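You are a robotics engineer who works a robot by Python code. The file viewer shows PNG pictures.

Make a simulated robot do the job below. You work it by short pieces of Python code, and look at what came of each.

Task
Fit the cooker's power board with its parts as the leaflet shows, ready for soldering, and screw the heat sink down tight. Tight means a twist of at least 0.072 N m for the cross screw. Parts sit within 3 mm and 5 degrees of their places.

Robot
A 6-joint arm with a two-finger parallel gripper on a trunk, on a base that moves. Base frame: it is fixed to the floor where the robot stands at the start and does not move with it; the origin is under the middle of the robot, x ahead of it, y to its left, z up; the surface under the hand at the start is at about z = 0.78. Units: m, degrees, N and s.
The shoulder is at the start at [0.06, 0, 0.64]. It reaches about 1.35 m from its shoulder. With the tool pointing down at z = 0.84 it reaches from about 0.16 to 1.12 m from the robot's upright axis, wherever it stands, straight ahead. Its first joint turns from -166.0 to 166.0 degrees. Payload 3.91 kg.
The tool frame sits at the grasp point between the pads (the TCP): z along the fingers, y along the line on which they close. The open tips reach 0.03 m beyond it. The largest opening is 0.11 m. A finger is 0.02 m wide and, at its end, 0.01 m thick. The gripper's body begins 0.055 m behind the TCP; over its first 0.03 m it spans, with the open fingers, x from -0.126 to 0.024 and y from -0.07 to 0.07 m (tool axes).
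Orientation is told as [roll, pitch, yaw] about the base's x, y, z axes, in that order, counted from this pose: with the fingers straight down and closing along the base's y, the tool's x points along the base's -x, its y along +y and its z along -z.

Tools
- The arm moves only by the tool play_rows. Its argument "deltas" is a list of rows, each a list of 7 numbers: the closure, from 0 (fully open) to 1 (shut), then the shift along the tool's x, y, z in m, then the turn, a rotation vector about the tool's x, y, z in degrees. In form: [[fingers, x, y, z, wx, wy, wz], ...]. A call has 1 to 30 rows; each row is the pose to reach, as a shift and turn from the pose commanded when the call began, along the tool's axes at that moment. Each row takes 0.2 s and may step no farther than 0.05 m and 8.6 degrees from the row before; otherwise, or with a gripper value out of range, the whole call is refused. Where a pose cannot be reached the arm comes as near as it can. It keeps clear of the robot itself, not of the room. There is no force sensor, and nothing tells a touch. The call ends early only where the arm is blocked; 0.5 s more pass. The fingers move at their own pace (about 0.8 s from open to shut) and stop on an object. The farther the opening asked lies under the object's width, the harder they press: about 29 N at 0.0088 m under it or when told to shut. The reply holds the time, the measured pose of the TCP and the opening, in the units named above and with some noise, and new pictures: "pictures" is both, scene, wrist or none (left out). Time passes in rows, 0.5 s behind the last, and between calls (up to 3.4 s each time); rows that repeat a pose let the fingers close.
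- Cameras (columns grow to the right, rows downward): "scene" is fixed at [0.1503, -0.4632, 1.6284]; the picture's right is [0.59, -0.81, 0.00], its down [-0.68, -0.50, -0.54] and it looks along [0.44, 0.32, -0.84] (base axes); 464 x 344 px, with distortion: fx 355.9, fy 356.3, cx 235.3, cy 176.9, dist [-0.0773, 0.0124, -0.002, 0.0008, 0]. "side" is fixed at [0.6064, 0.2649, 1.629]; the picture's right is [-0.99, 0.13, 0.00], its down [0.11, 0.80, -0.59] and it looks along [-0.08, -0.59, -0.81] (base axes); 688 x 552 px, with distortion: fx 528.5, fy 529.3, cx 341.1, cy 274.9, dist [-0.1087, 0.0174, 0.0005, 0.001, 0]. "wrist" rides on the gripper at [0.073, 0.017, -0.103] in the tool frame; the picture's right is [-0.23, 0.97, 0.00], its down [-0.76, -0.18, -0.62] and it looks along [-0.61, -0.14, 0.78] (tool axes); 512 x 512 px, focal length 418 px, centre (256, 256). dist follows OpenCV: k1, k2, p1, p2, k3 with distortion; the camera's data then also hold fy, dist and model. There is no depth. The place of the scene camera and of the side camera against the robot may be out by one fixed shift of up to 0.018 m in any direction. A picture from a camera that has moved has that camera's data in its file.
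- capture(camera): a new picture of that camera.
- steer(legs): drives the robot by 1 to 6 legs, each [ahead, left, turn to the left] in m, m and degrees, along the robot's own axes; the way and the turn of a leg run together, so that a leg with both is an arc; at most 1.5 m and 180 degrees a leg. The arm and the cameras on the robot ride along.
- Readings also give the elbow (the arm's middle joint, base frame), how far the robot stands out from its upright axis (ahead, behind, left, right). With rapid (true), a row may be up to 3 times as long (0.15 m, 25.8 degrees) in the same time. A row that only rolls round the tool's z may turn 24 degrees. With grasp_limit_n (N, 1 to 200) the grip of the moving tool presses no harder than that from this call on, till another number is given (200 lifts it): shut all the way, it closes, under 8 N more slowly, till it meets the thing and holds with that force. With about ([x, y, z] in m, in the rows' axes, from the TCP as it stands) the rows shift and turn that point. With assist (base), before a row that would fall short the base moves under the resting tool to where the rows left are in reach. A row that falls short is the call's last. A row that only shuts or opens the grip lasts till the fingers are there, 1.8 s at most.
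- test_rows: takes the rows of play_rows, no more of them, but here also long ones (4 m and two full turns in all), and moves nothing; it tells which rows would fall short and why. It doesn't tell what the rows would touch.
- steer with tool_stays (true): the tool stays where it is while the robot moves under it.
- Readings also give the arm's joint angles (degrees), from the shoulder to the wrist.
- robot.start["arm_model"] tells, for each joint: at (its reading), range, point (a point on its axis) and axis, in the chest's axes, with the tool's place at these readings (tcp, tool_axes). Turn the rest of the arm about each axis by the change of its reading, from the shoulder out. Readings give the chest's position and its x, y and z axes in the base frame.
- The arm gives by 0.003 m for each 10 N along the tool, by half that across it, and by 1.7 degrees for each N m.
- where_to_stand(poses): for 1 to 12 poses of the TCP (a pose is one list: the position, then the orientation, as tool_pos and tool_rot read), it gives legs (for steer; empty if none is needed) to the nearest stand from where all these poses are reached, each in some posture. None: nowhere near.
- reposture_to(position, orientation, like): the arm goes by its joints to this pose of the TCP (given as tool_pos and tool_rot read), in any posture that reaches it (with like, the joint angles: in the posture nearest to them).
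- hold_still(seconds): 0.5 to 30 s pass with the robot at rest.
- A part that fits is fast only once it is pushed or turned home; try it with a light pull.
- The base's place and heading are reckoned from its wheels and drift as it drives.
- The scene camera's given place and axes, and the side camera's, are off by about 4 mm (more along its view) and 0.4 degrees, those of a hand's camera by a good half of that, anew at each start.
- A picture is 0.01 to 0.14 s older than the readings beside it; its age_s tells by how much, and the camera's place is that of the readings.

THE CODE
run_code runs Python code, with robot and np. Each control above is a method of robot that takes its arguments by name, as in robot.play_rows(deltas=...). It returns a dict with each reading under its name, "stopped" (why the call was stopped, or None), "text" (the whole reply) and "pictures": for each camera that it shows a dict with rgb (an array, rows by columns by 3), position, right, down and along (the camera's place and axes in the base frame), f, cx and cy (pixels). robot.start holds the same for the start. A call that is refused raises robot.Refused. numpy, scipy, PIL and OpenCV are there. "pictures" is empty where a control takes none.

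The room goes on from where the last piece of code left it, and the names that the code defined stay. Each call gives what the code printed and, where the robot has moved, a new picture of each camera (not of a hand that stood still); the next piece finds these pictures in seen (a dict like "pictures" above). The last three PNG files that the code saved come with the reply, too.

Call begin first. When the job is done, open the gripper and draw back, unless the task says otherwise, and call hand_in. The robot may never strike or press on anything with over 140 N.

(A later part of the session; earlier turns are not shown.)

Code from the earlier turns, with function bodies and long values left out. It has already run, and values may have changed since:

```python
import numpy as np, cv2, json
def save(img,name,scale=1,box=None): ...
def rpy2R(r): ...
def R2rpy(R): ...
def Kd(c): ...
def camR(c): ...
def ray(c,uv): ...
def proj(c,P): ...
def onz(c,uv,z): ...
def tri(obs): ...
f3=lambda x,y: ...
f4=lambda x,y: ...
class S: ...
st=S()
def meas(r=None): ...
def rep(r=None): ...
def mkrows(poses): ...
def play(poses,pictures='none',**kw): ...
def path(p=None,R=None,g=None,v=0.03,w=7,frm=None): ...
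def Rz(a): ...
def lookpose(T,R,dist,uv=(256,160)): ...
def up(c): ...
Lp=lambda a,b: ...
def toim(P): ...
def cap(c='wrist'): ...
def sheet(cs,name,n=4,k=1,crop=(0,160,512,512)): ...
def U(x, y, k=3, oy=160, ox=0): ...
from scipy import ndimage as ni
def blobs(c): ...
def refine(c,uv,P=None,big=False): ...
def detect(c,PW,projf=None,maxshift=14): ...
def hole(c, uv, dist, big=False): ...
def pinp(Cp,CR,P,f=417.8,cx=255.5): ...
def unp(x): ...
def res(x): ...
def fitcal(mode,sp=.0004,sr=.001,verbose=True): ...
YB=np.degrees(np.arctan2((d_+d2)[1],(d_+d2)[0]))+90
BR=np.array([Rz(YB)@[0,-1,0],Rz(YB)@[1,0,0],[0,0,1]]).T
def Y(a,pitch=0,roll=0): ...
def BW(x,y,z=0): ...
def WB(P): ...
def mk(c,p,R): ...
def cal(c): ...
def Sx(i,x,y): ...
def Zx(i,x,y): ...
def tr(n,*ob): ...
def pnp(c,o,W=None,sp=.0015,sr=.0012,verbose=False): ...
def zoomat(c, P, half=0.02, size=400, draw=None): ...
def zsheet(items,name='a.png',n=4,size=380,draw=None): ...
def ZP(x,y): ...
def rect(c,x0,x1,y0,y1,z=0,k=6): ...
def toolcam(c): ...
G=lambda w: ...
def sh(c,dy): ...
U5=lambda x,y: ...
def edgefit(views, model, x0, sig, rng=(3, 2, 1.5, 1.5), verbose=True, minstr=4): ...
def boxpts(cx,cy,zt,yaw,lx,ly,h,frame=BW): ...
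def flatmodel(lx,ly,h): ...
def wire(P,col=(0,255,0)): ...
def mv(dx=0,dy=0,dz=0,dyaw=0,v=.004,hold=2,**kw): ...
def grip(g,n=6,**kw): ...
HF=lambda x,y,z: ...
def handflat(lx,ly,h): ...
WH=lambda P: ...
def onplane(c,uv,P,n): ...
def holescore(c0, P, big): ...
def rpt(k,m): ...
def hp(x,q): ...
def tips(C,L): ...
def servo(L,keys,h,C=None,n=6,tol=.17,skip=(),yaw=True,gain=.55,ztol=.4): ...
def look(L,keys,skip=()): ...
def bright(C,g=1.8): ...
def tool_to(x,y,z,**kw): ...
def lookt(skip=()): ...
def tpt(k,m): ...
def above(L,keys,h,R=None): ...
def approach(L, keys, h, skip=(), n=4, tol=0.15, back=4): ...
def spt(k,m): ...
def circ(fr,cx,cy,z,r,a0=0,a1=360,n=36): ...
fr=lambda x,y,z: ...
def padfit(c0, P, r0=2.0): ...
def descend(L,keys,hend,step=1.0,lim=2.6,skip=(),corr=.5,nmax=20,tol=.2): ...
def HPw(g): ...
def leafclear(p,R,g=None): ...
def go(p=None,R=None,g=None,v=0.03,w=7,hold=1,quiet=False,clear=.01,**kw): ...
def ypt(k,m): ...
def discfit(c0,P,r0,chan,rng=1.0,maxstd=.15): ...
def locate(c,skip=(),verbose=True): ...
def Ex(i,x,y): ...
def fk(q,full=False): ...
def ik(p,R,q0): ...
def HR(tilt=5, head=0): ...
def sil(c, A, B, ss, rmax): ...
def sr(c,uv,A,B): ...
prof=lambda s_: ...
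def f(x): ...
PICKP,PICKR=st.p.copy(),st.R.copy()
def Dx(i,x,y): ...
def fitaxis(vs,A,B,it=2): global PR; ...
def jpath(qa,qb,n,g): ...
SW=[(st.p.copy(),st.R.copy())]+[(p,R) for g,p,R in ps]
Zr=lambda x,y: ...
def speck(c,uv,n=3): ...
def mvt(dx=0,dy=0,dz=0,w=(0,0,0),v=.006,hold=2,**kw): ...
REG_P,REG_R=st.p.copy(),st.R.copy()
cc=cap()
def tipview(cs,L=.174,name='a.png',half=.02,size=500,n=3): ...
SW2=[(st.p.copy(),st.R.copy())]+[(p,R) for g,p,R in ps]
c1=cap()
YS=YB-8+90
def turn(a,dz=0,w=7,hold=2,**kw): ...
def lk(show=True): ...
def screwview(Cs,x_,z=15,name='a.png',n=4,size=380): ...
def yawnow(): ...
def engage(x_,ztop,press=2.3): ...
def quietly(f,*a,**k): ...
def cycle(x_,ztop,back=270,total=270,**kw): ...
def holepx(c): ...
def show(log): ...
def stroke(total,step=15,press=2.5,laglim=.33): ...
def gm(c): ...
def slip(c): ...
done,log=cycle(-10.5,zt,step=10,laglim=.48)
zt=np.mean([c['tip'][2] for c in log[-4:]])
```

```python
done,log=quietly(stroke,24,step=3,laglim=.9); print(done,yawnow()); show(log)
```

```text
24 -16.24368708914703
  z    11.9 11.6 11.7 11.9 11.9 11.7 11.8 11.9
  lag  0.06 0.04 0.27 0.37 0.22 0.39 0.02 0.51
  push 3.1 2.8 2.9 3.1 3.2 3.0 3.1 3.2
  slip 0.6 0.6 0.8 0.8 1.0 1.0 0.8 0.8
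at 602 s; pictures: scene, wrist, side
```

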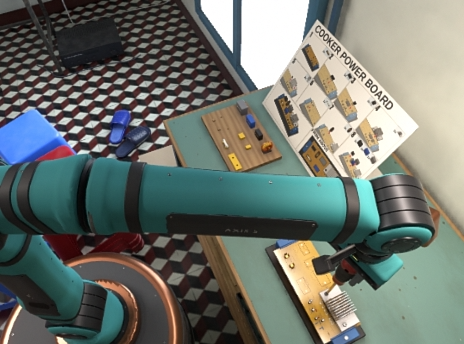

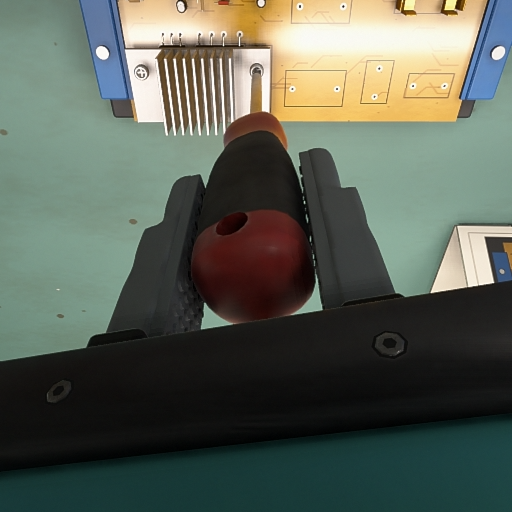

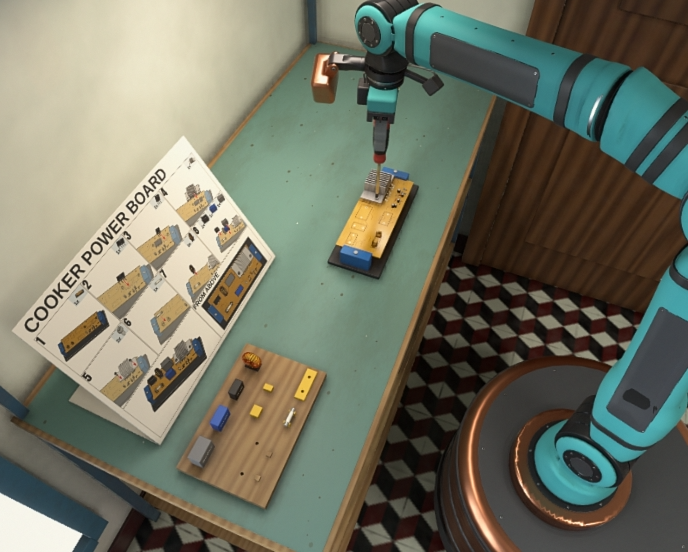

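```python
done,log=quietly(stroke,30,step=3,laglim=.9); print(done,yawnow()); show(log); print(np.mean([(c['lag']+c['lagm'])/2 for c in log]))
tipview([c['raw'] for c in log[-9::3]],n=3,half=.012)
```

```text
30 -46.24368708914704
  z    11.8 11.8 11.9 11.9 11.7 11.9 11.9 11.8 11.9 11.8
  lag  0.28 0.48 0.25 0.48 0.32 0.54 0.19 0.36 0.34 0.17
  push 3.1 3.1 3.1 3.1 3.0 3.2 3.1 3.1 3.2 3.1
  slip 0.8 0.8 0.8 1.0 1.0 1.0 1.0 1.0 0.8 1.0
0.3396529657366023
at 609 s; pictures: scene, wrist, side, a.png
```

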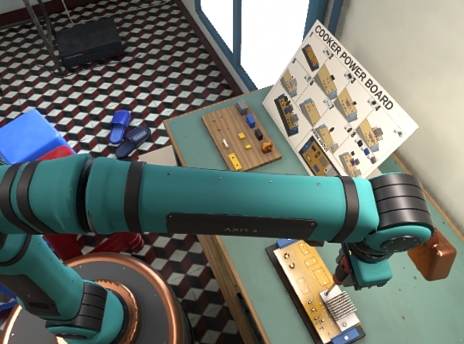

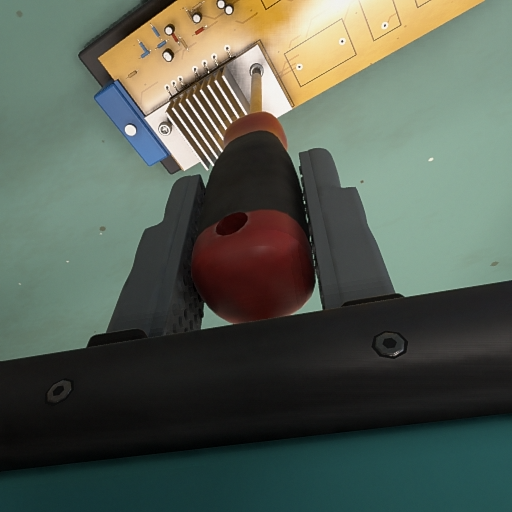

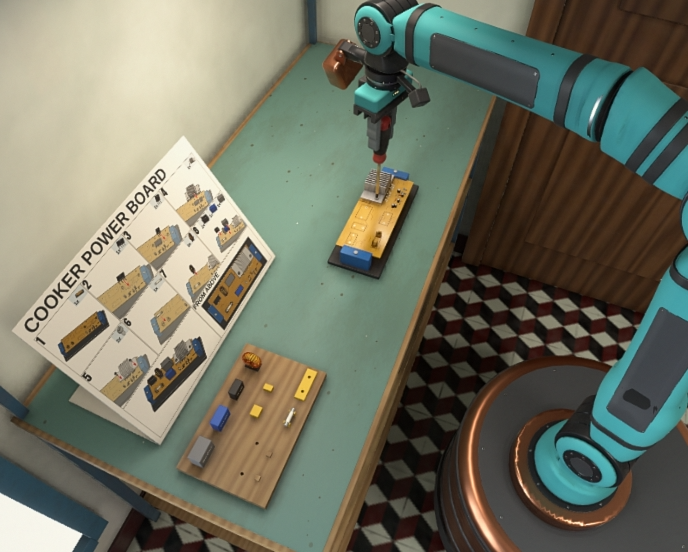

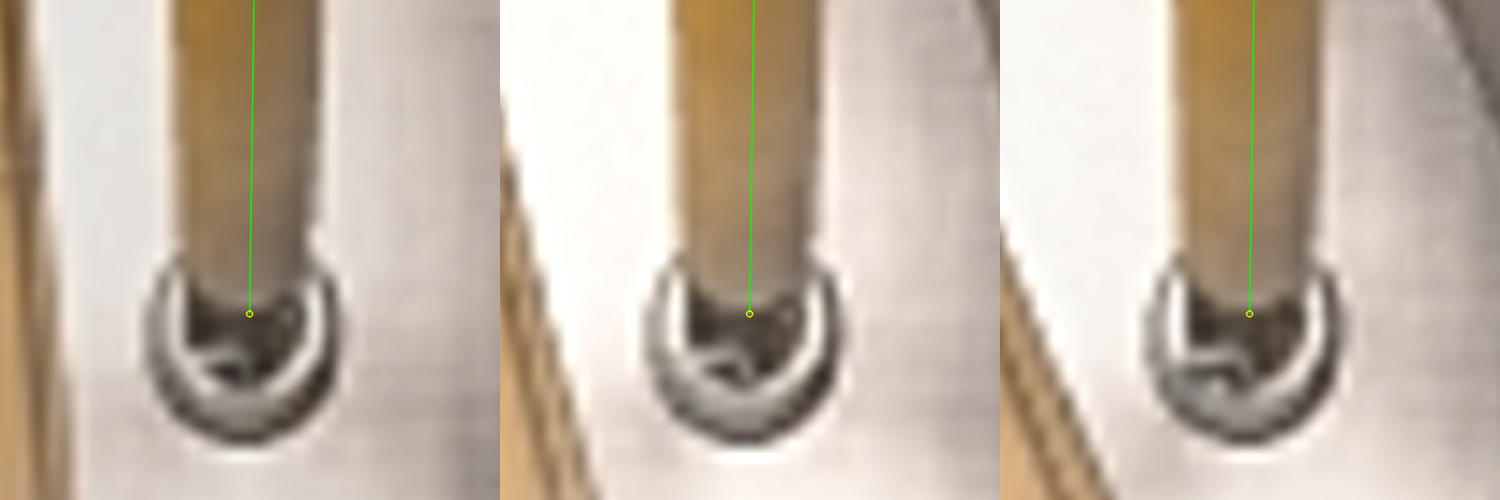

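```python
turn(1); mv(0,0,30,quiet=True); CA1=lk()
def crossang(C,x_,z):
    k=20; im=rect(C,x_-4,x_+4,15,23,z,k=k).astype(float).mean(2); n=im.shape[0]
    best=None
    for cx in np.arange(-.6,.61,.1):
        for cy in np.arange(-.8,.81,.1):
            a=np.radians(np.arange(0,360,5)); rr=np.array([1.2,1.6,2.0])
            v=ni.map_coordinates(im,[n/2-(cy+np.outer(rr,np.sin(a)))*k,n/2+(cx+np.outer(rr,np.cos(a)))*k],order=1).mean(0)
            z4=(v*np.exp(4j*a)).mean()
            if best is None or abs(z4)>abs(best): best=z4
    return round(np.degrees(np.angle(best))/4,1),round(abs(best),1)
print('start',crossang(locate(c1,verbose=False),-10.5,14.5),'now',crossang(CA1,-10.5,11),'bit',(yawnow()-1-(YB-8)+45)%90-45)
screwview([locate(c1,verbose=False),CA1],-10.5,12,n=2,size=480)
```

```text
q7 -8.8 tip [-10.67  19.78  39.43] n 7 act-cmd [ 0.23 -0.25  0.66] lag 0.06 meas 0.04 w 0.0334
start (np.float64(-0.8), np.float64(29.3)) now (np.float64(-6.3), np.float64(28.4)) bit -8.999999999999964
at 611 s; pictures: scene, wrist, side, a.png
```

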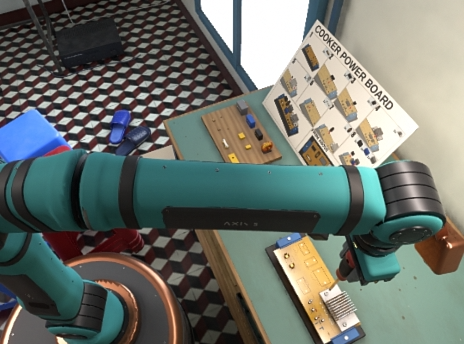

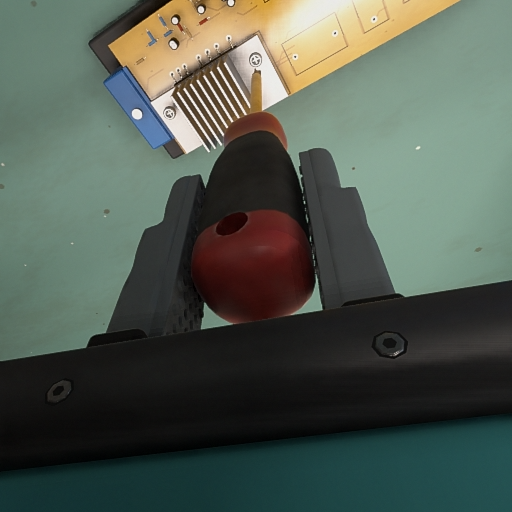

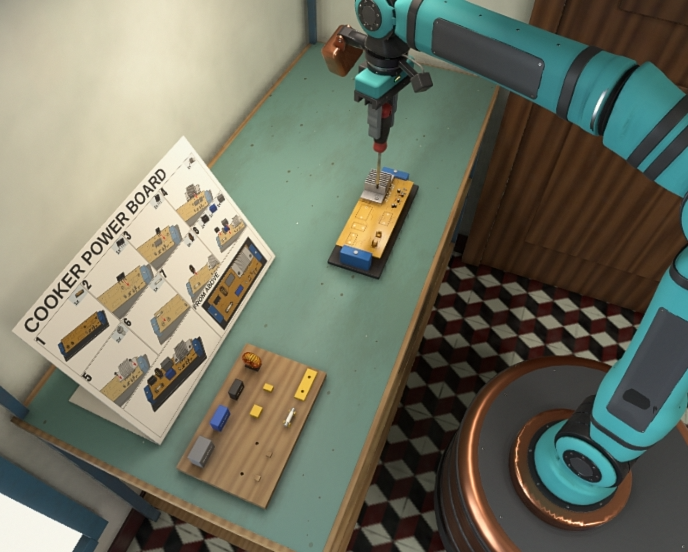

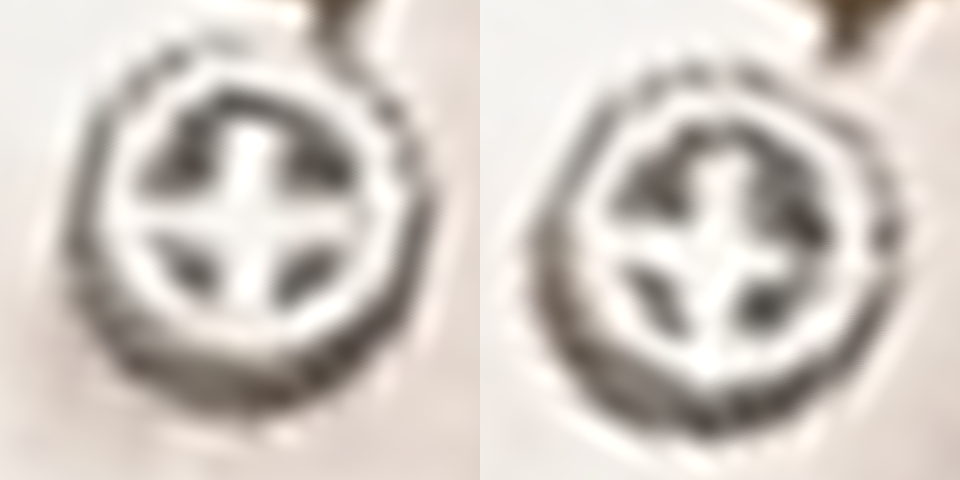

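```python
LOGL=log
turn(75,w=8); base=[]
for i in range(30):
    turn(-3,w=5,hold=1); C=lk(False); base.append((C['lag'],C['lagm']))
base=np.array(base); print(np.round(base.mean(1),2)); print(base.mean(0),base.mean(1).std())
```

```text
[ 0.14  0.16  0.14  0.11  0.15  0.05  0.14 -0.02  0.16  0.18  0.15  0.15  0.11  0.09  0.11  0.29  0.27  0.14 -0.07  0.03  0.13  0.08  0.14  0.13
  0.12  0.15 -0.06  0.03  0.15  0.12]
[0.1104 0.1204] 0.07696455235523048
at 633 s; pictures: scene, wrist, side
```

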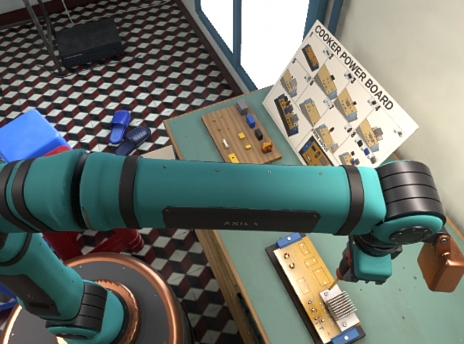

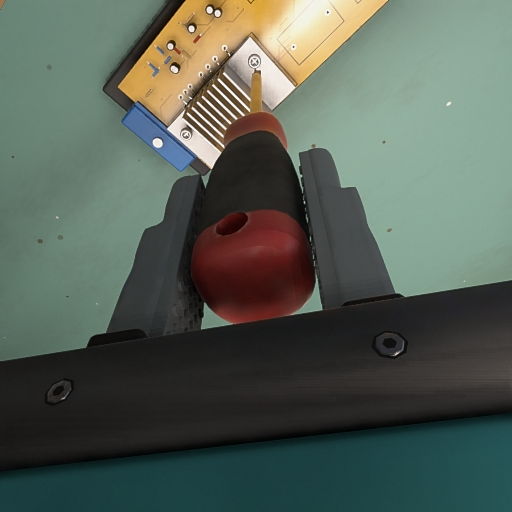

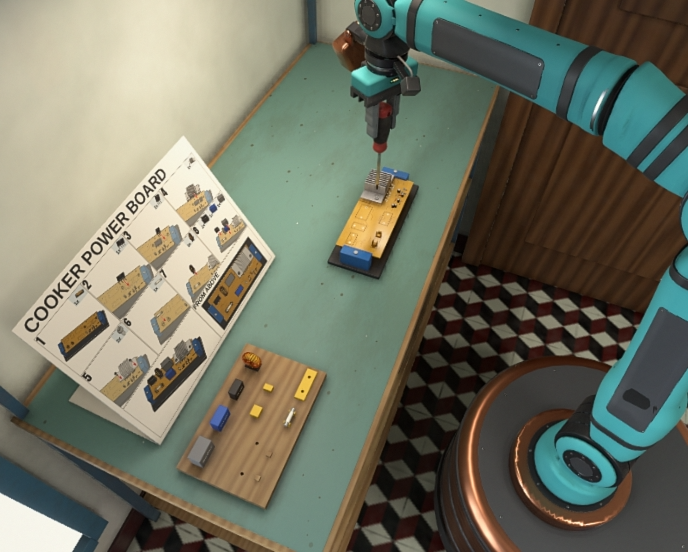

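```python
BIT=np.array([[0.0003,0,.1743]])
tool_to(-10.5,19,225,quiet=True); go(BW(61.5,19,225),Y(YB),quiet=True); tool_to(61.5,19,217,hold=2,quiet=True); CB0=lk(); print('cross',crossang(CB0,61.5,14.5))
turn(YS-YB,w=8); engage(61.5,15.4)
done,log=quietly(stroke,225,step=15,laglim=.5); print(done,yawnow()); show(log); zt=np.mean([c['tip'][2] for c in log[-4:]])
tipview([cc,log[0]['raw'],log[-1]['raw']],n=3)
```

```text
q7 -30.5 tip [60.37 18.65 43.44] n 7 act-cmd [-1.31 -0.25  0.74] lag -0.04 meas -0.06 w 0.0334
cross (np.float64(-0.5), np.float64(24.7))
engaged: tip [61.56 19.1  14.99] act-cmd [ 0.31 -0.88  2.61] yaw 52.8
225 -172.24368708914707
  z    14.9 15.1 14.9 15.0 14.8 15.1 14.7 14.8 15.1 14.7 15.4 14.9 14.5 14.8 14.5
  lag  0.33 -0.09 0.11 0.28 -0.12 0.07 0.11 -0.04 0.04 0.12 0.05 0.12 0.37 0.03 0.13
  push 2.5 2.8 2.5 2.6 2.4 2.7 2.4 2.5 2.9 2.4 3.2 2.7 2.2 2.6 2.4
  slip 1.2 0.8 0.8 1.2 1.2 1.4 1.2 1.4 1.0 0.6 0.6 1.0 0.8 0.8 0.8
at 661 s; pictures: scene, wrist, side, a.png
```

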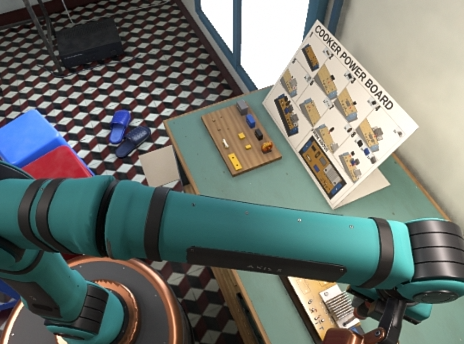

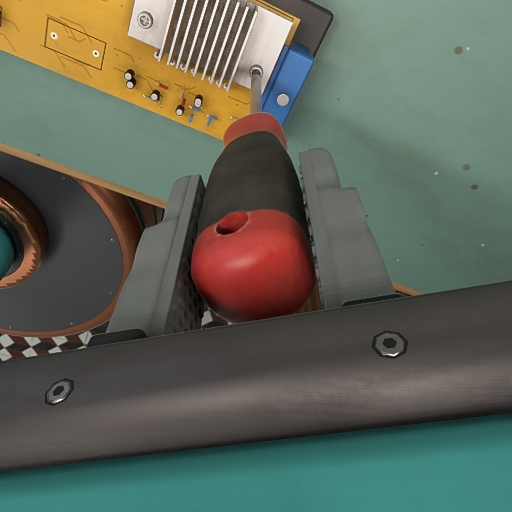

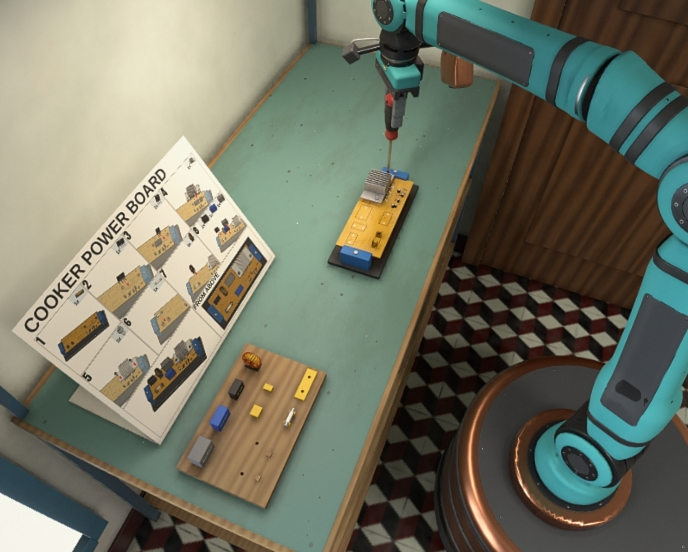

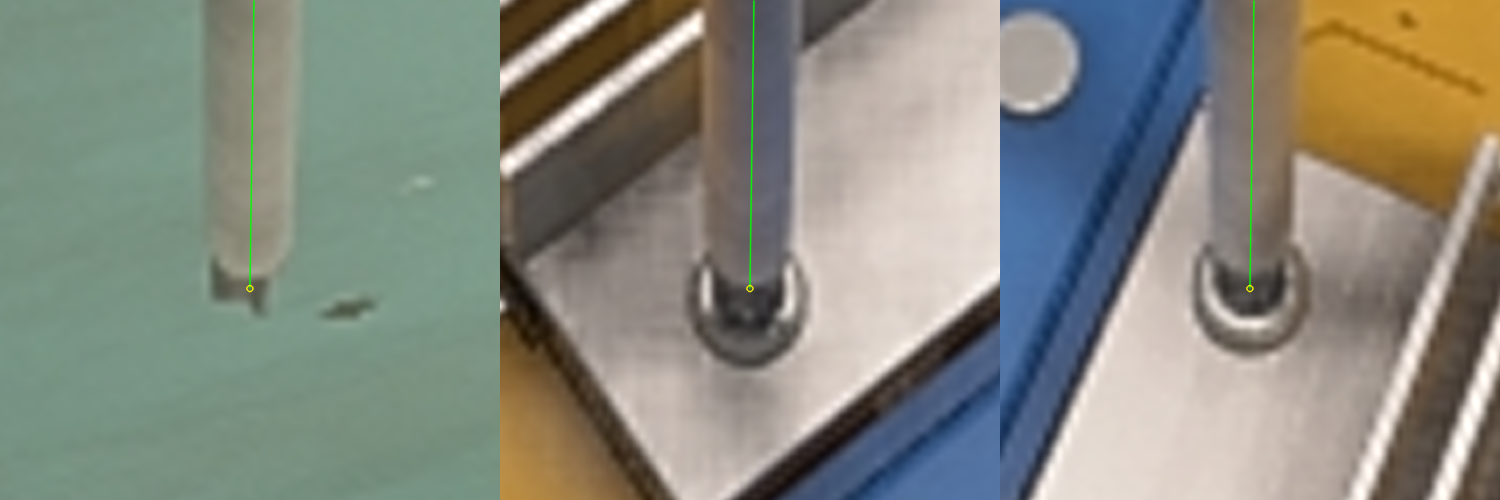

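```python
BIT=np.array([[0.0001,0,.1743]])
for i in range(4):
    done,log=cycle(61.5,zt,step=15,laglim=.55); zt=np.mean([c['tip'][2] for c in log[-4:]])
    if done<270: break
print(i,yawnow(),zt)
tipview([cc,log[0]['raw'],log[-1]['raw']],n=3)
```

```text
engaged: tip [61.87 19.38 14.37] act-cmd [ 0.62 -0.01  2.84] yaw 97.8
stroke 270
  z    14.4 14.5 14.5 14.9 14.5 14.4 14.4 14.1 14.1 13.9 14.3 13.8 14.4 14.0 13.7 14.2 14.2 13.8
  lag  -0.05 0.11 0.12 0.19 -0.03 0.12 0.28 -0.01 0.14 0.20 -0.06 0.12 0.20 0.05 0.14 0.21 -0.02 0.14
  push 2.9 2.9 3.0 3.4 3.0 2.8 2.8 2.6 2.6 2.4 2.8 2.4 3.0 2.6 2.3 3.0 3.0 2.5
  slip 1.2 1.4 1.4 1.2 1.0 1.0 1.6 1.6 1.6 1.8 2.0 1.6 1.0 1.2 1.4 1.2 1.0 1.2
engaged: tip [62.16 19.48 14.23] act-cmd [ 0.47 -0.25  2.93] yaw 97.8
stroke 270
  z    14.3 14.1 13.7 13.9 13.7 14.0 13.7 13.6 13.6 13.6 13.7 13.7 13.2 13.7 12.9 13.6 13.5 13.4
  lag  0.03 0.13 0.10 0.31 -0.05 0.28 -0.06 0.18 0.42 0.22 0.04 0.13 0.03 0.16 0.05 0.29 -0.07 0.22
  push 3.0 2.8 2.4 2.7 2.5 2.7 2.5 2.4 2.4 2.5 2.6 2.6 2.0 2.8 2.0 3.0 2.8 2.7
  slip 1.4 1.6 1.6 1.6 1.4 1.4 1.8 1.8 1.8 2.0 2.0 1.6 1.4 1.2 1.4 1.4 1.2 1.2
engaged: tip [61.47 19.3  13.51] act-cmd [ 0.06 -0.2   2.36] yaw 97.8
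stroke 270
  z    13.6 13.3 13.2 13.2 13.3 13.1 13.1 12.9 13.0 13.0 13.1 13.0 13.0 12.7 12.7 12.2 13.1 12.7
  lag  0.21 -0.06 0.14 0.24 0.10 0.14 0.33 0.01 0.14 0.21 0.11 0.05 -0.04 -0.11 0.05 0.03 -0.20 0.02
  push 2.5 2.2 2.2 2.4 2.5 2.3 2.4 2.3 2.5 2.5 2.6 2.5 2.5 2.2 2.4 1.9 3.1 2.7
  slip 1.6 1.8 1.8 1.6 1.4 1.6 2.0 2.0 2.0 2.0 2.2 1.6 1.6 1.6 1.6 1.4 1.4 1.6
engaged: tip [61.56 19.15 12.27] act-cmd [ 0.12 -0.59  2.48] yaw 97.8
stroke 270
  z    13.1 12.4 13.0 12.7 12.7 12.7 12.4 12.2 12.3 12.5 12.3 12.0 12.6 12.3 11.9 12.2 12.2 12.3
  lag  0.21 -0.11 0.02 0.06 0.18 0.07 0.15 0.12 0.12 0.20 -0.06 0.12 -0.04 0.13 0.06 0.23 -0.05 0.07
  push 3.3 2.6 3.2 2.9 2.9 2.9 2.6 2.4 2.5 2.8 2.5 2.3 2.9 2.6 2.3 2.7 2.7 2.7
  slip 1.8 2.0 2.2 2.0 1.6 1.8 2.4 2.4 2.8 2.6 3.2 2.6 1.8 2.2 2.4 2.2 2.0 2.0
3 -172.24368708914713 12.14657274267092
at 795 s; pictures: scene, wrist, side, a.png
```

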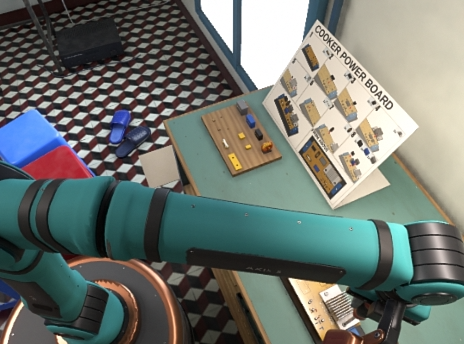

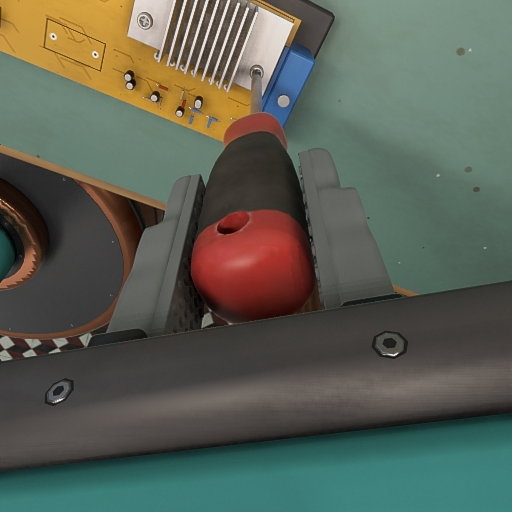

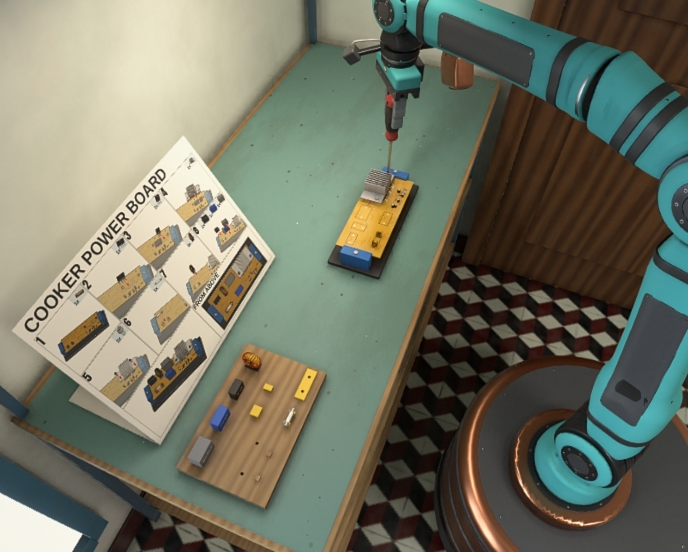

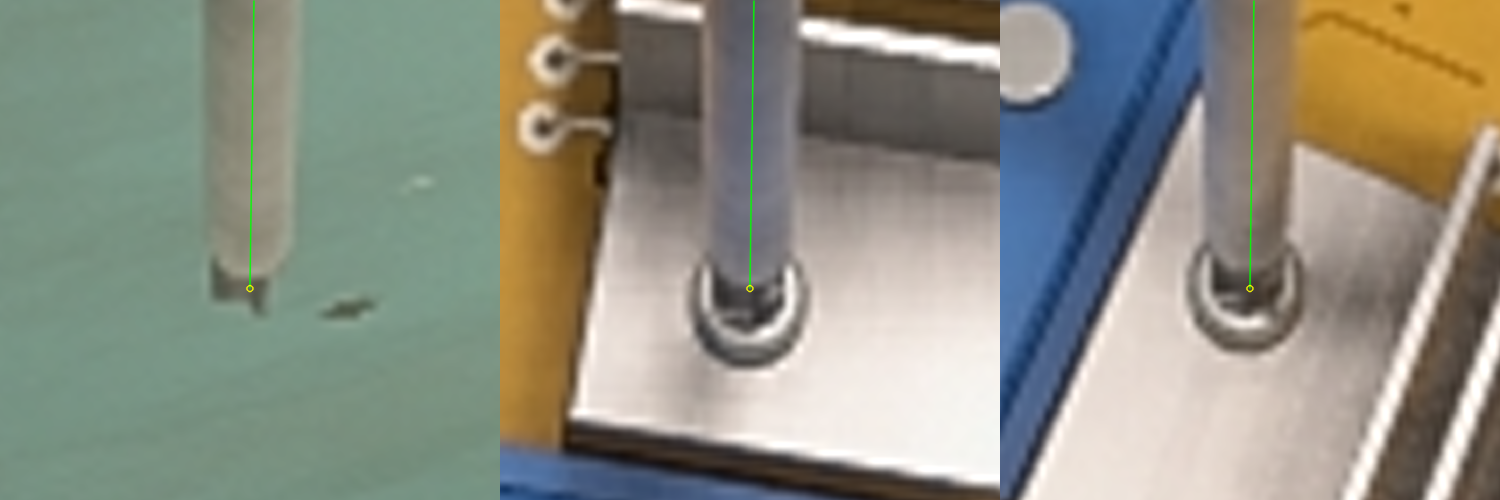

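```python
print(zt, WB(st.p), st.last['text'])
```

```text
12.14657274267092 [ 60.5531  19.0673 183.8127] t: 795.2
tool_pos: [0.3925, -0.5696, 1.0071]
tool_rot: [0.2, -0.1, -172.2]
width: 0.0328
joint angles: [59.8, 5.8, 0.0, 90.1, 0.0, 83.8, 112.3]
elbow: [0.1138, -0.0903, 1.2241]
joints allow a turn about the tool's z of: [60.0, -280.0]
robot x, y, heading: [0.003, 0.001, -0.2]
stands out: [0.494, 0.305, 0.305, 0.628]
chest position: [0.0614, -0.0017, 0.638]
chest axes: [[1.0, 0.0, -0.0022], [0.0, 1.0, 0.0021], [0.0022, -0.0021, 1.0]]
at 795 s; pictures: none, as the robot has not moved
```

```python
done,log=cycle(61.5,zt,total=110,step=10,laglim=.55)
print(st.last['joint angles'][6], yawnow())
```

```text
engaged: tip [61.41 19.44 12.05] act-cmd [-0.25 -0.32  2.42] yaw 97.8
stroke 110
  z    12.1 12.5 12.0 12.3 12.0 11.9 12.2 12.1 11.8 11.8 11.9
  lag  0.14 -0.14 -0.12 0.12 -0.03 -0.10 0.13 -0.09 -0.00 0.16 -0.05
  push 2.5 2.8 2.4 2.8 2.4 2.3 2.8 2.6 2.3 2.4 2.6
  slip 1.6 2.2 2.4 2.4 2.4 2.4 2.2 2.0 2.2 2.6 3.0
-47.6 -12.243687089147123
at 818 s; pictures: scene, wrist, side
```

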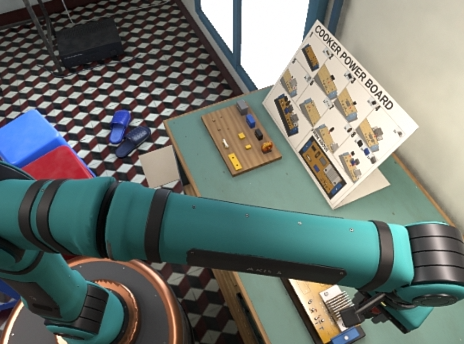

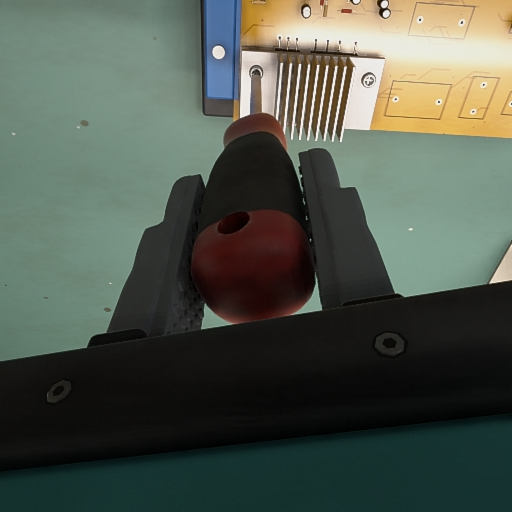

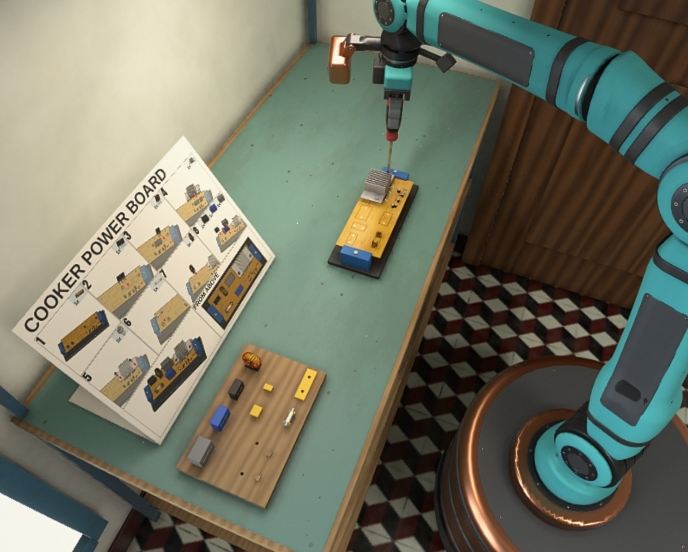

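```python
tot=110
for i in range(3):
    done,log=quietly(stroke,30,step=3,laglim=.9); tot+=done; show(log)
    print('tot',tot,'mean lag %.3f'%np.mean([(c['lag']+c['lagm'])/2 for c in log]))
    if done<30 or np.mean([(c['lag']+c['lagm'])/2 for c in log])>.3: break
```

```text
z    11.7 11.8 11.8 11.8 11.9 11.7 11.5 11.7 11.7 11.7
  lag  -0.21 0.13 0.23 0.16 0.21 0.05 0.23 0.22 0.14 0.22
  push 2.4 2.5 2.5 2.5 2.6 2.5 2.3 2.5 2.6 2.5
  slip 2.8 3.0 3.0 3.0 3.2 3.2 3.0 3.0 3.0 3.0
tot 140 mean lag 0.136
  z    11.7 11.6 11.7 11.5 11.5 11.5 11.9 11.8 12.0 11.6
  lag  0.20 0.20 0.21 0.28 0.22 0.29 0.04 0.29 0.12 0.21
  push 2.5 2.5 2.6 2.4 2.4 2.5 2.9 2.8 2.9 2.6
  slip 3.0 3.0 3.2 3.0 3.2 3.2 3.4 3.4 3.4 3.4
tot 170 mean lag 0.206
  z    11.7 12.0 11.3 11.7 11.6 11.5 11.8 11.5 11.8 11.6
  lag  0.29 0.03 0.37 0.38 0.21 0.37 0.13 0.38 0.05 0.29
  push 2.7 2.9 2.3 2.8 2.7 2.5 2.9 2.6 2.9 2.7
  slip 3.0 2.8 2.6 2.6 2.6 2.6 2.4 2.4 2.4 2.4
tot 200 mean lag 0.250
at 837 s; pictures: scene, wrist, side
```

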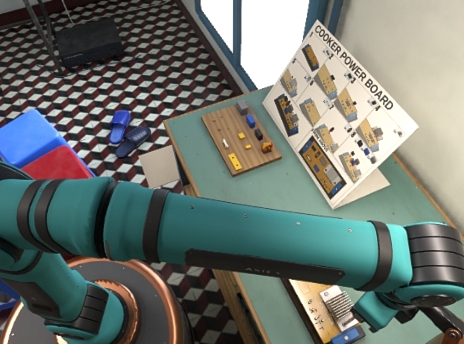

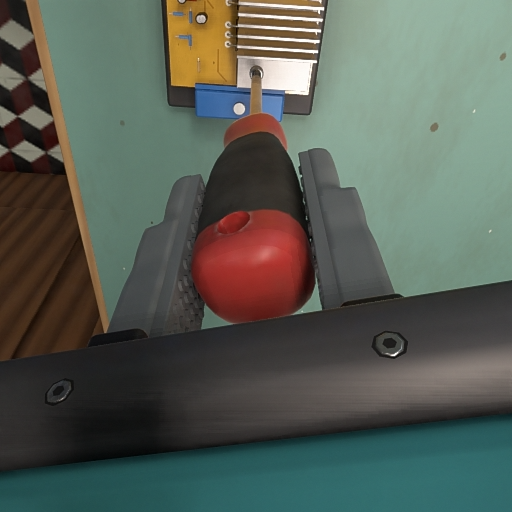

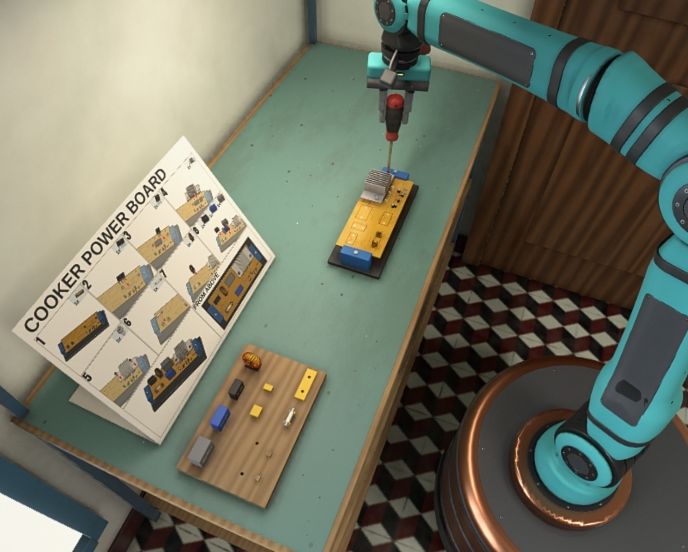

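```python
for i in range(2):
    done,log=quietly(stroke,15,step=3,laglim=.9); tot+=done; show(log)
    print('tot',tot,'mean lag %.3f'%np.mean([(c['lag']+c['lagm'])/2 for c in log]), [round(c['lag'],2) for c in log],[round(c['lagm'],2) for c in log])
    if done<15 or np.mean([(c['lag']+c['lagm'])/2 for c in log])>.36: break
```

```text
z    11.9 11.9 11.9 11.4 11.6
  lag  0.20 0.24 0.24 0.39 0.38
  push 2.9 2.9 2.9 2.5 2.7
  slip 2.4 2.4 2.4 2.6 2.6
tot 215 mean lag 0.290 [np.float64(0.15), np.float64(0.24), np.float64(0.23), np.float64(0.35), np.float64(0.31)] [np.float64(0.24), np.float64(0.24), np.float64(0.24), np.float64(0.44), np.float64(0.44)]
  z    11.6 11.3 10.9 11.2 11.4
  lag  0.13 0.47 0.64 0.30 0.31
  push 2.6 2.4 2.1 2.5 2.7
  slip 2.6 2.6 2.6 2.6 2.6
tot 230 mean lag 0.371 [np.float64(0.12), np.float64(0.4), np.float64(0.53), np.float64(0.27), np.float64(0.28)] [np.float64(0.14), np.float64(0.54), np.float64(0.74), np.float64(0.34), np.float64(0.34)]
at 844 s; pictures: scene, wrist, side
```

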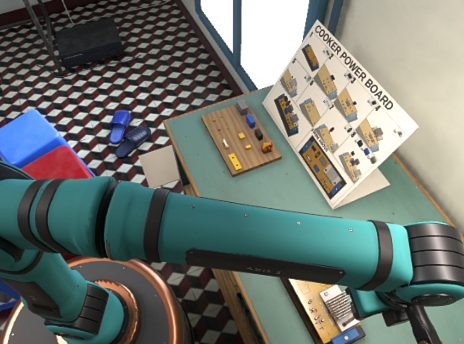

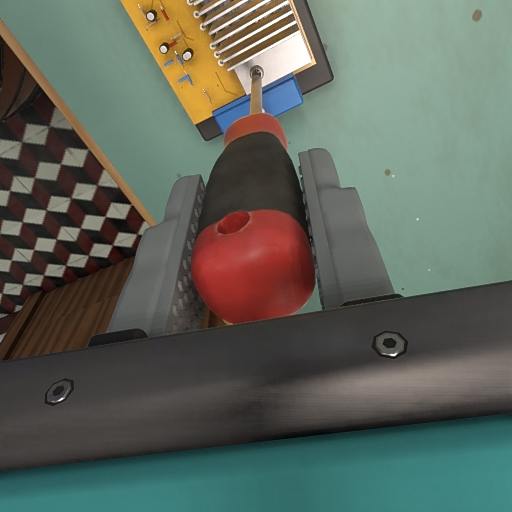

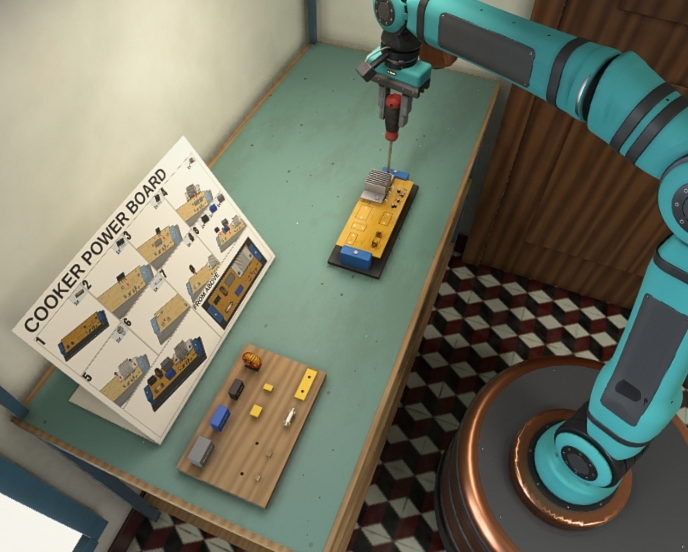

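```python
y_end=yawnow(); print('yaw',y_end, 'cross expected',(y_end-(YB-8)+45)%90-45)
turn(1); mv(0,0,30)
C=lk(); print(crossang(C,61.5,11),crossang(C,-10.5,11))
screwview([C],61.5,z=11,name='a.png',n=1,size=480)
```

```text
yaw -132.2436870891471 cross expected -5.000000000000014
t 847.0 pos [ 0.3917 -0.5686  1.0353] rot [-0.2, 0.3, -131.5] w 0.033 err_mm [0.2 1.3 1.2] err_deg [ 0.4 -0.  -0.3] stop None
  q7 71.5 tip [60.11 17.17 40.08] n 2 act-cmd [-0.85 -1.36  1.44] lag -0.17 meas -0.26 w 0.033
(np.float64(-1.3), np.float64(21.6)) (np.float64(0.0), np.float64(0.0))
at 847 s; pictures: scene, wrist, side, a.png
```

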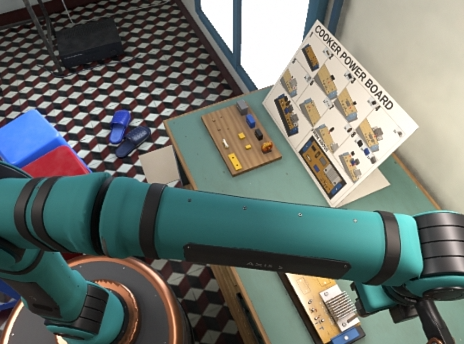

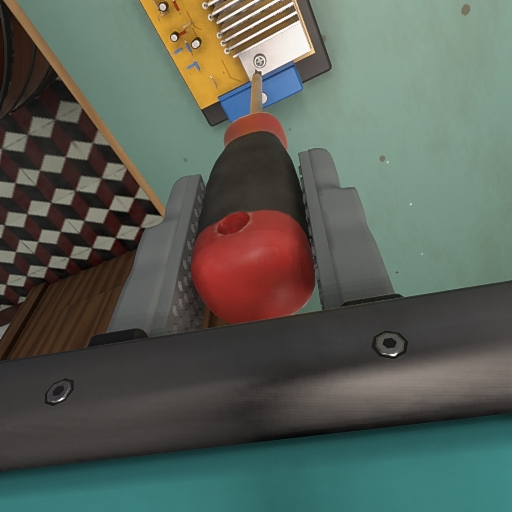

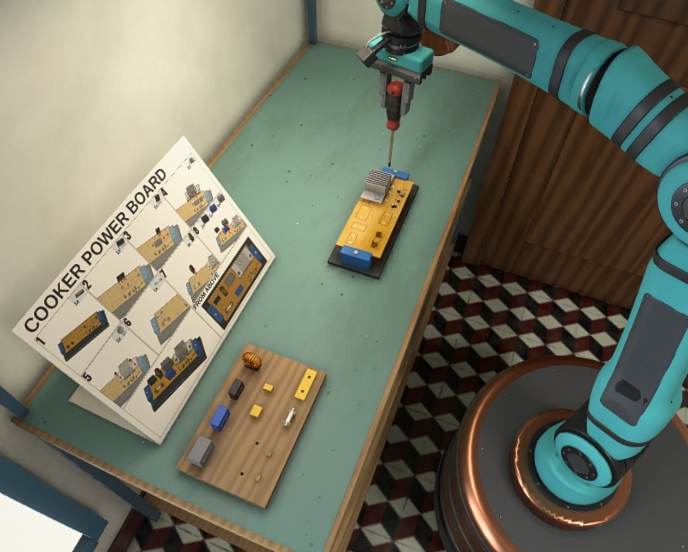

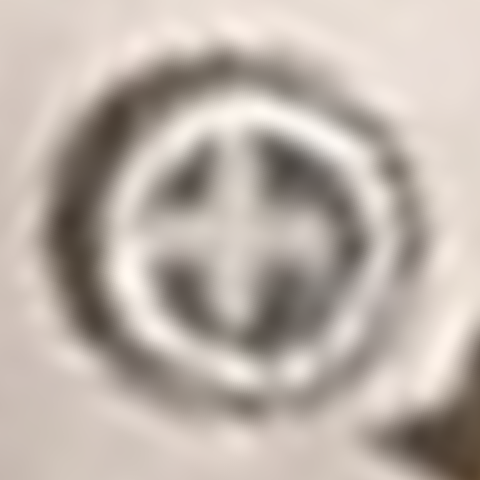

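```python
mv(0,0,10,quiet=True)
go(R=Y(-45.2),w=7,quiet=True)
go(above(BIT,[(-10.5,19,11.9)],38),v=.02,quiet=True)
go(above(BIT,[(-10.5,19,11.9)],14),v=.01,hold=2,quiet=True)
C=lk(); print(crossang(C,-10.5,11))
screwview([C],-10.5,z=11,name='a.png',n=1,size=480)
```

```text
q7 -8.8 tip [-10.54  18.25  26.61] n 12 act-cmd [-0.03 -0.08  0.7 ] lag -0.12 meas -0.10 w 0.033
(np.float64(-3.4), np.float64(29.3))
at 854 s; pictures: scene, wrist, side, a.png
```

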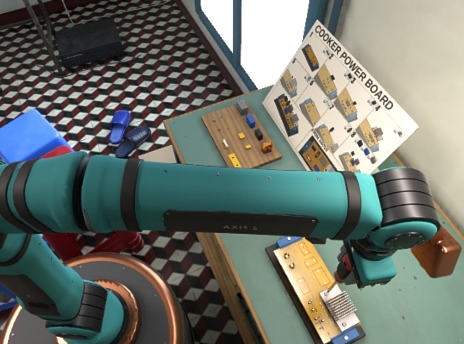

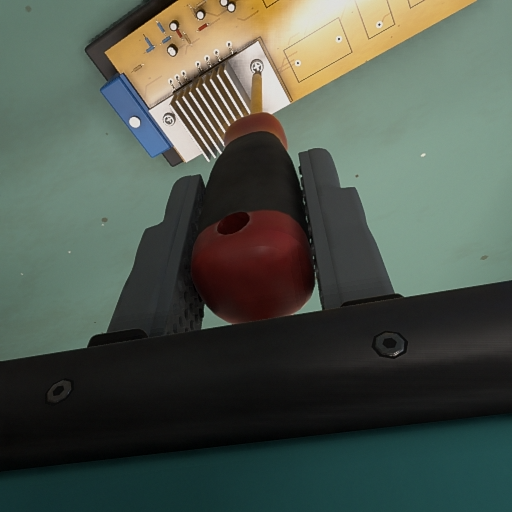

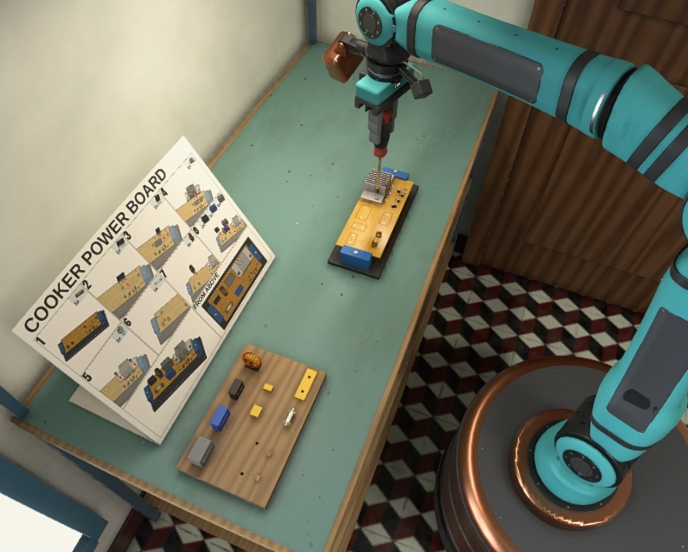

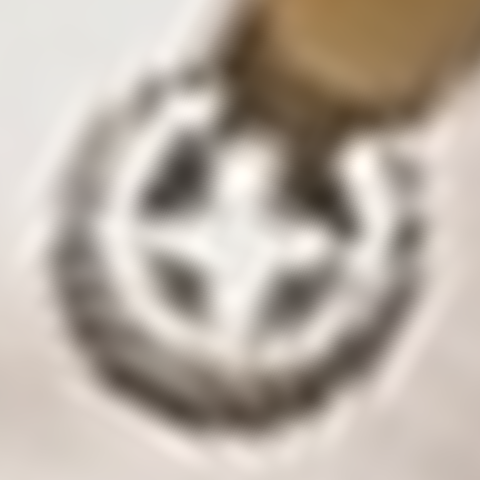

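```python
turn(3.5)
C=engage(-10.5,11.9)
done,log=quietly(stroke,15,step=3,laglim=.9); show(log)
print('mean lag %.3f'%np.mean([(c['lag']+c['lagm'])/2 for c in log]), [round(float(c['lag']),2) for c in log],[round(float(c['lagm']),2) for c in log])
```

```text
engaged: tip [-10.19  18.58  11.57] act-cmd [-0.04 -0.77  2.93] yaw -41.7
  z    11.6 11.5 11.6 11.7 11.6
  lag  0.54 0.25 0.37 0.20 0.55
  push 3.0 2.9 3.0 3.1 2.9
  slip 2.8 2.8 2.8 2.8 2.8
mean lag 0.381 [0.47, 0.3, 0.33, 0.21, 0.49] [0.6, 0.2, 0.4, 0.2, 0.6]
at 866 s; pictures: scene, wrist, side
```

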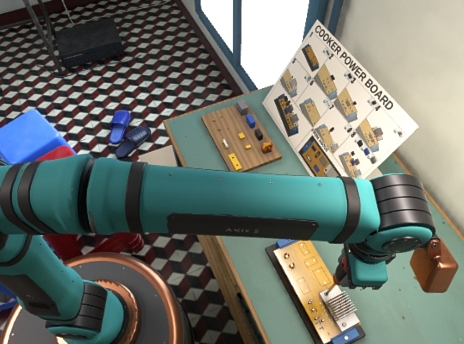

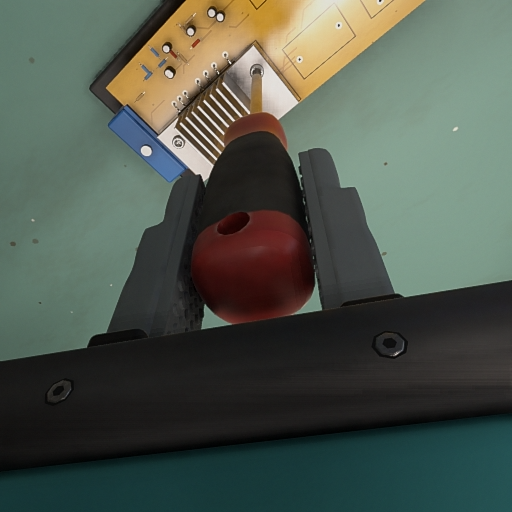

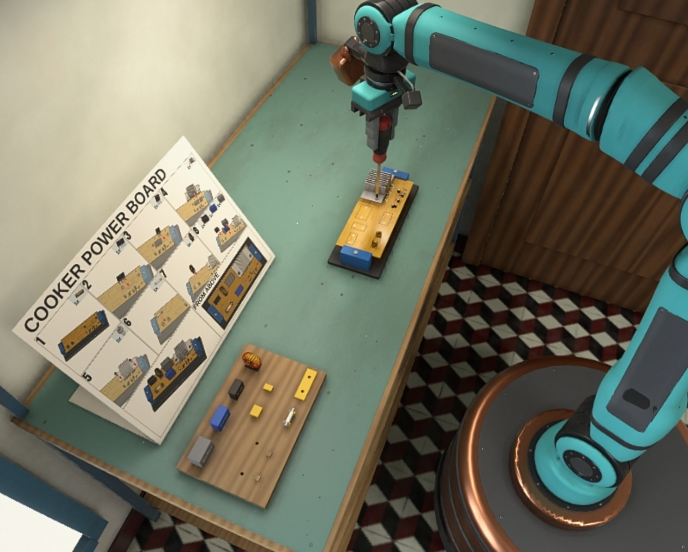

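```python
turn(1); mv(0,0,16); C=lk(); print(crossang(C,-10.5,11))
grip(st.g,3,grasp_limit_n=25)
p=WB(st.p); tool_to(p[0],p[1],245,v=.015)
print(len(SW),len(SW2),WB(SW2[0][0]),WB(SW2[-1][0]),WB(SW[0][0]),WB(SW[-1][0]))
print(WB(REG_P),BR.T@REG_R, WB(PICKP), BR.T@PICKR)
print(BR.T@SW2[0][1],BR.T@SW2[-1][1],BR.T@SW[0][1],BR.T@SW[-1][1],sep='\n')
```

```text
t 867.6 pos [ 0.428  -0.5079  1.0207] rot [0.3, 0.0, -55.9] w 0.033 err_mm [-0.2  0.   0.6] err_deg [ 0.2 -0.2 -0.2] stop None
  q7 1.6 tip [-11.48  20.13  25.17] n 10 act-cmd [-0.48 -0.54  0.53] lag -0.10 meas -0.20 w 0.033
(np.float64(-15.3), np.float64(27.6))
t 868.3 pos [ 0.4286 -0.5059  1.021 ] rot [-0.3, -0.1, -55.8] w 0.0323 err_mm [0.4 2.  0.9] err_deg [-0.3  0.2 -0.1] stop None
t 869.6 pos [ 0.427  -0.5067  1.0671] rot [-0.3, -0.1, -55.8] w 0.0323 err_mm [-1.2  1.2  0.9] err_deg [-0.3  0.2 -0.1] stop None
21 23 [ 226. -205.  215.] [ 228. -200.  245.] [ 228. -200.  140.] [ 226. -205.  110.]
[ 229.0532 -105.7888  -25.9233] [[ 0.0017  0.9996  0.0296]
 [ 0.0575 -0.0297  0.9979]
 [ 0.9984  0.     -0.0576]] [-188.   122.4   -4.5] [[ 0.9999 -0.0105 -0.    ]
 [-0.0105 -0.9999 -0.    ]
 [ 0.     -0.     -1.    ]]
[[ 0.0017  0.9996  0.0296]
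 [ 0.0575 -0.0297  0.9979]
 [ 0.9984  0.     -0.0576]]
[[-0.9884  0.1522  0.    ]
 [ 0.1522  0.9883  0.    ]
 [ 0.      0.     -1.    ]]
[[-0.9883  0.1522  0.    ]
 [ 0.1522  0.9883  0.    ]
 [ 0.      0.     -1.    ]]
[[ 0.0016  0.9996  0.0296]
 [ 0.0541 -0.0297  0.9981]
 [ 0.9985  0.     -0.0541]]
at 870 s; pictures: scene, wrist, side
```

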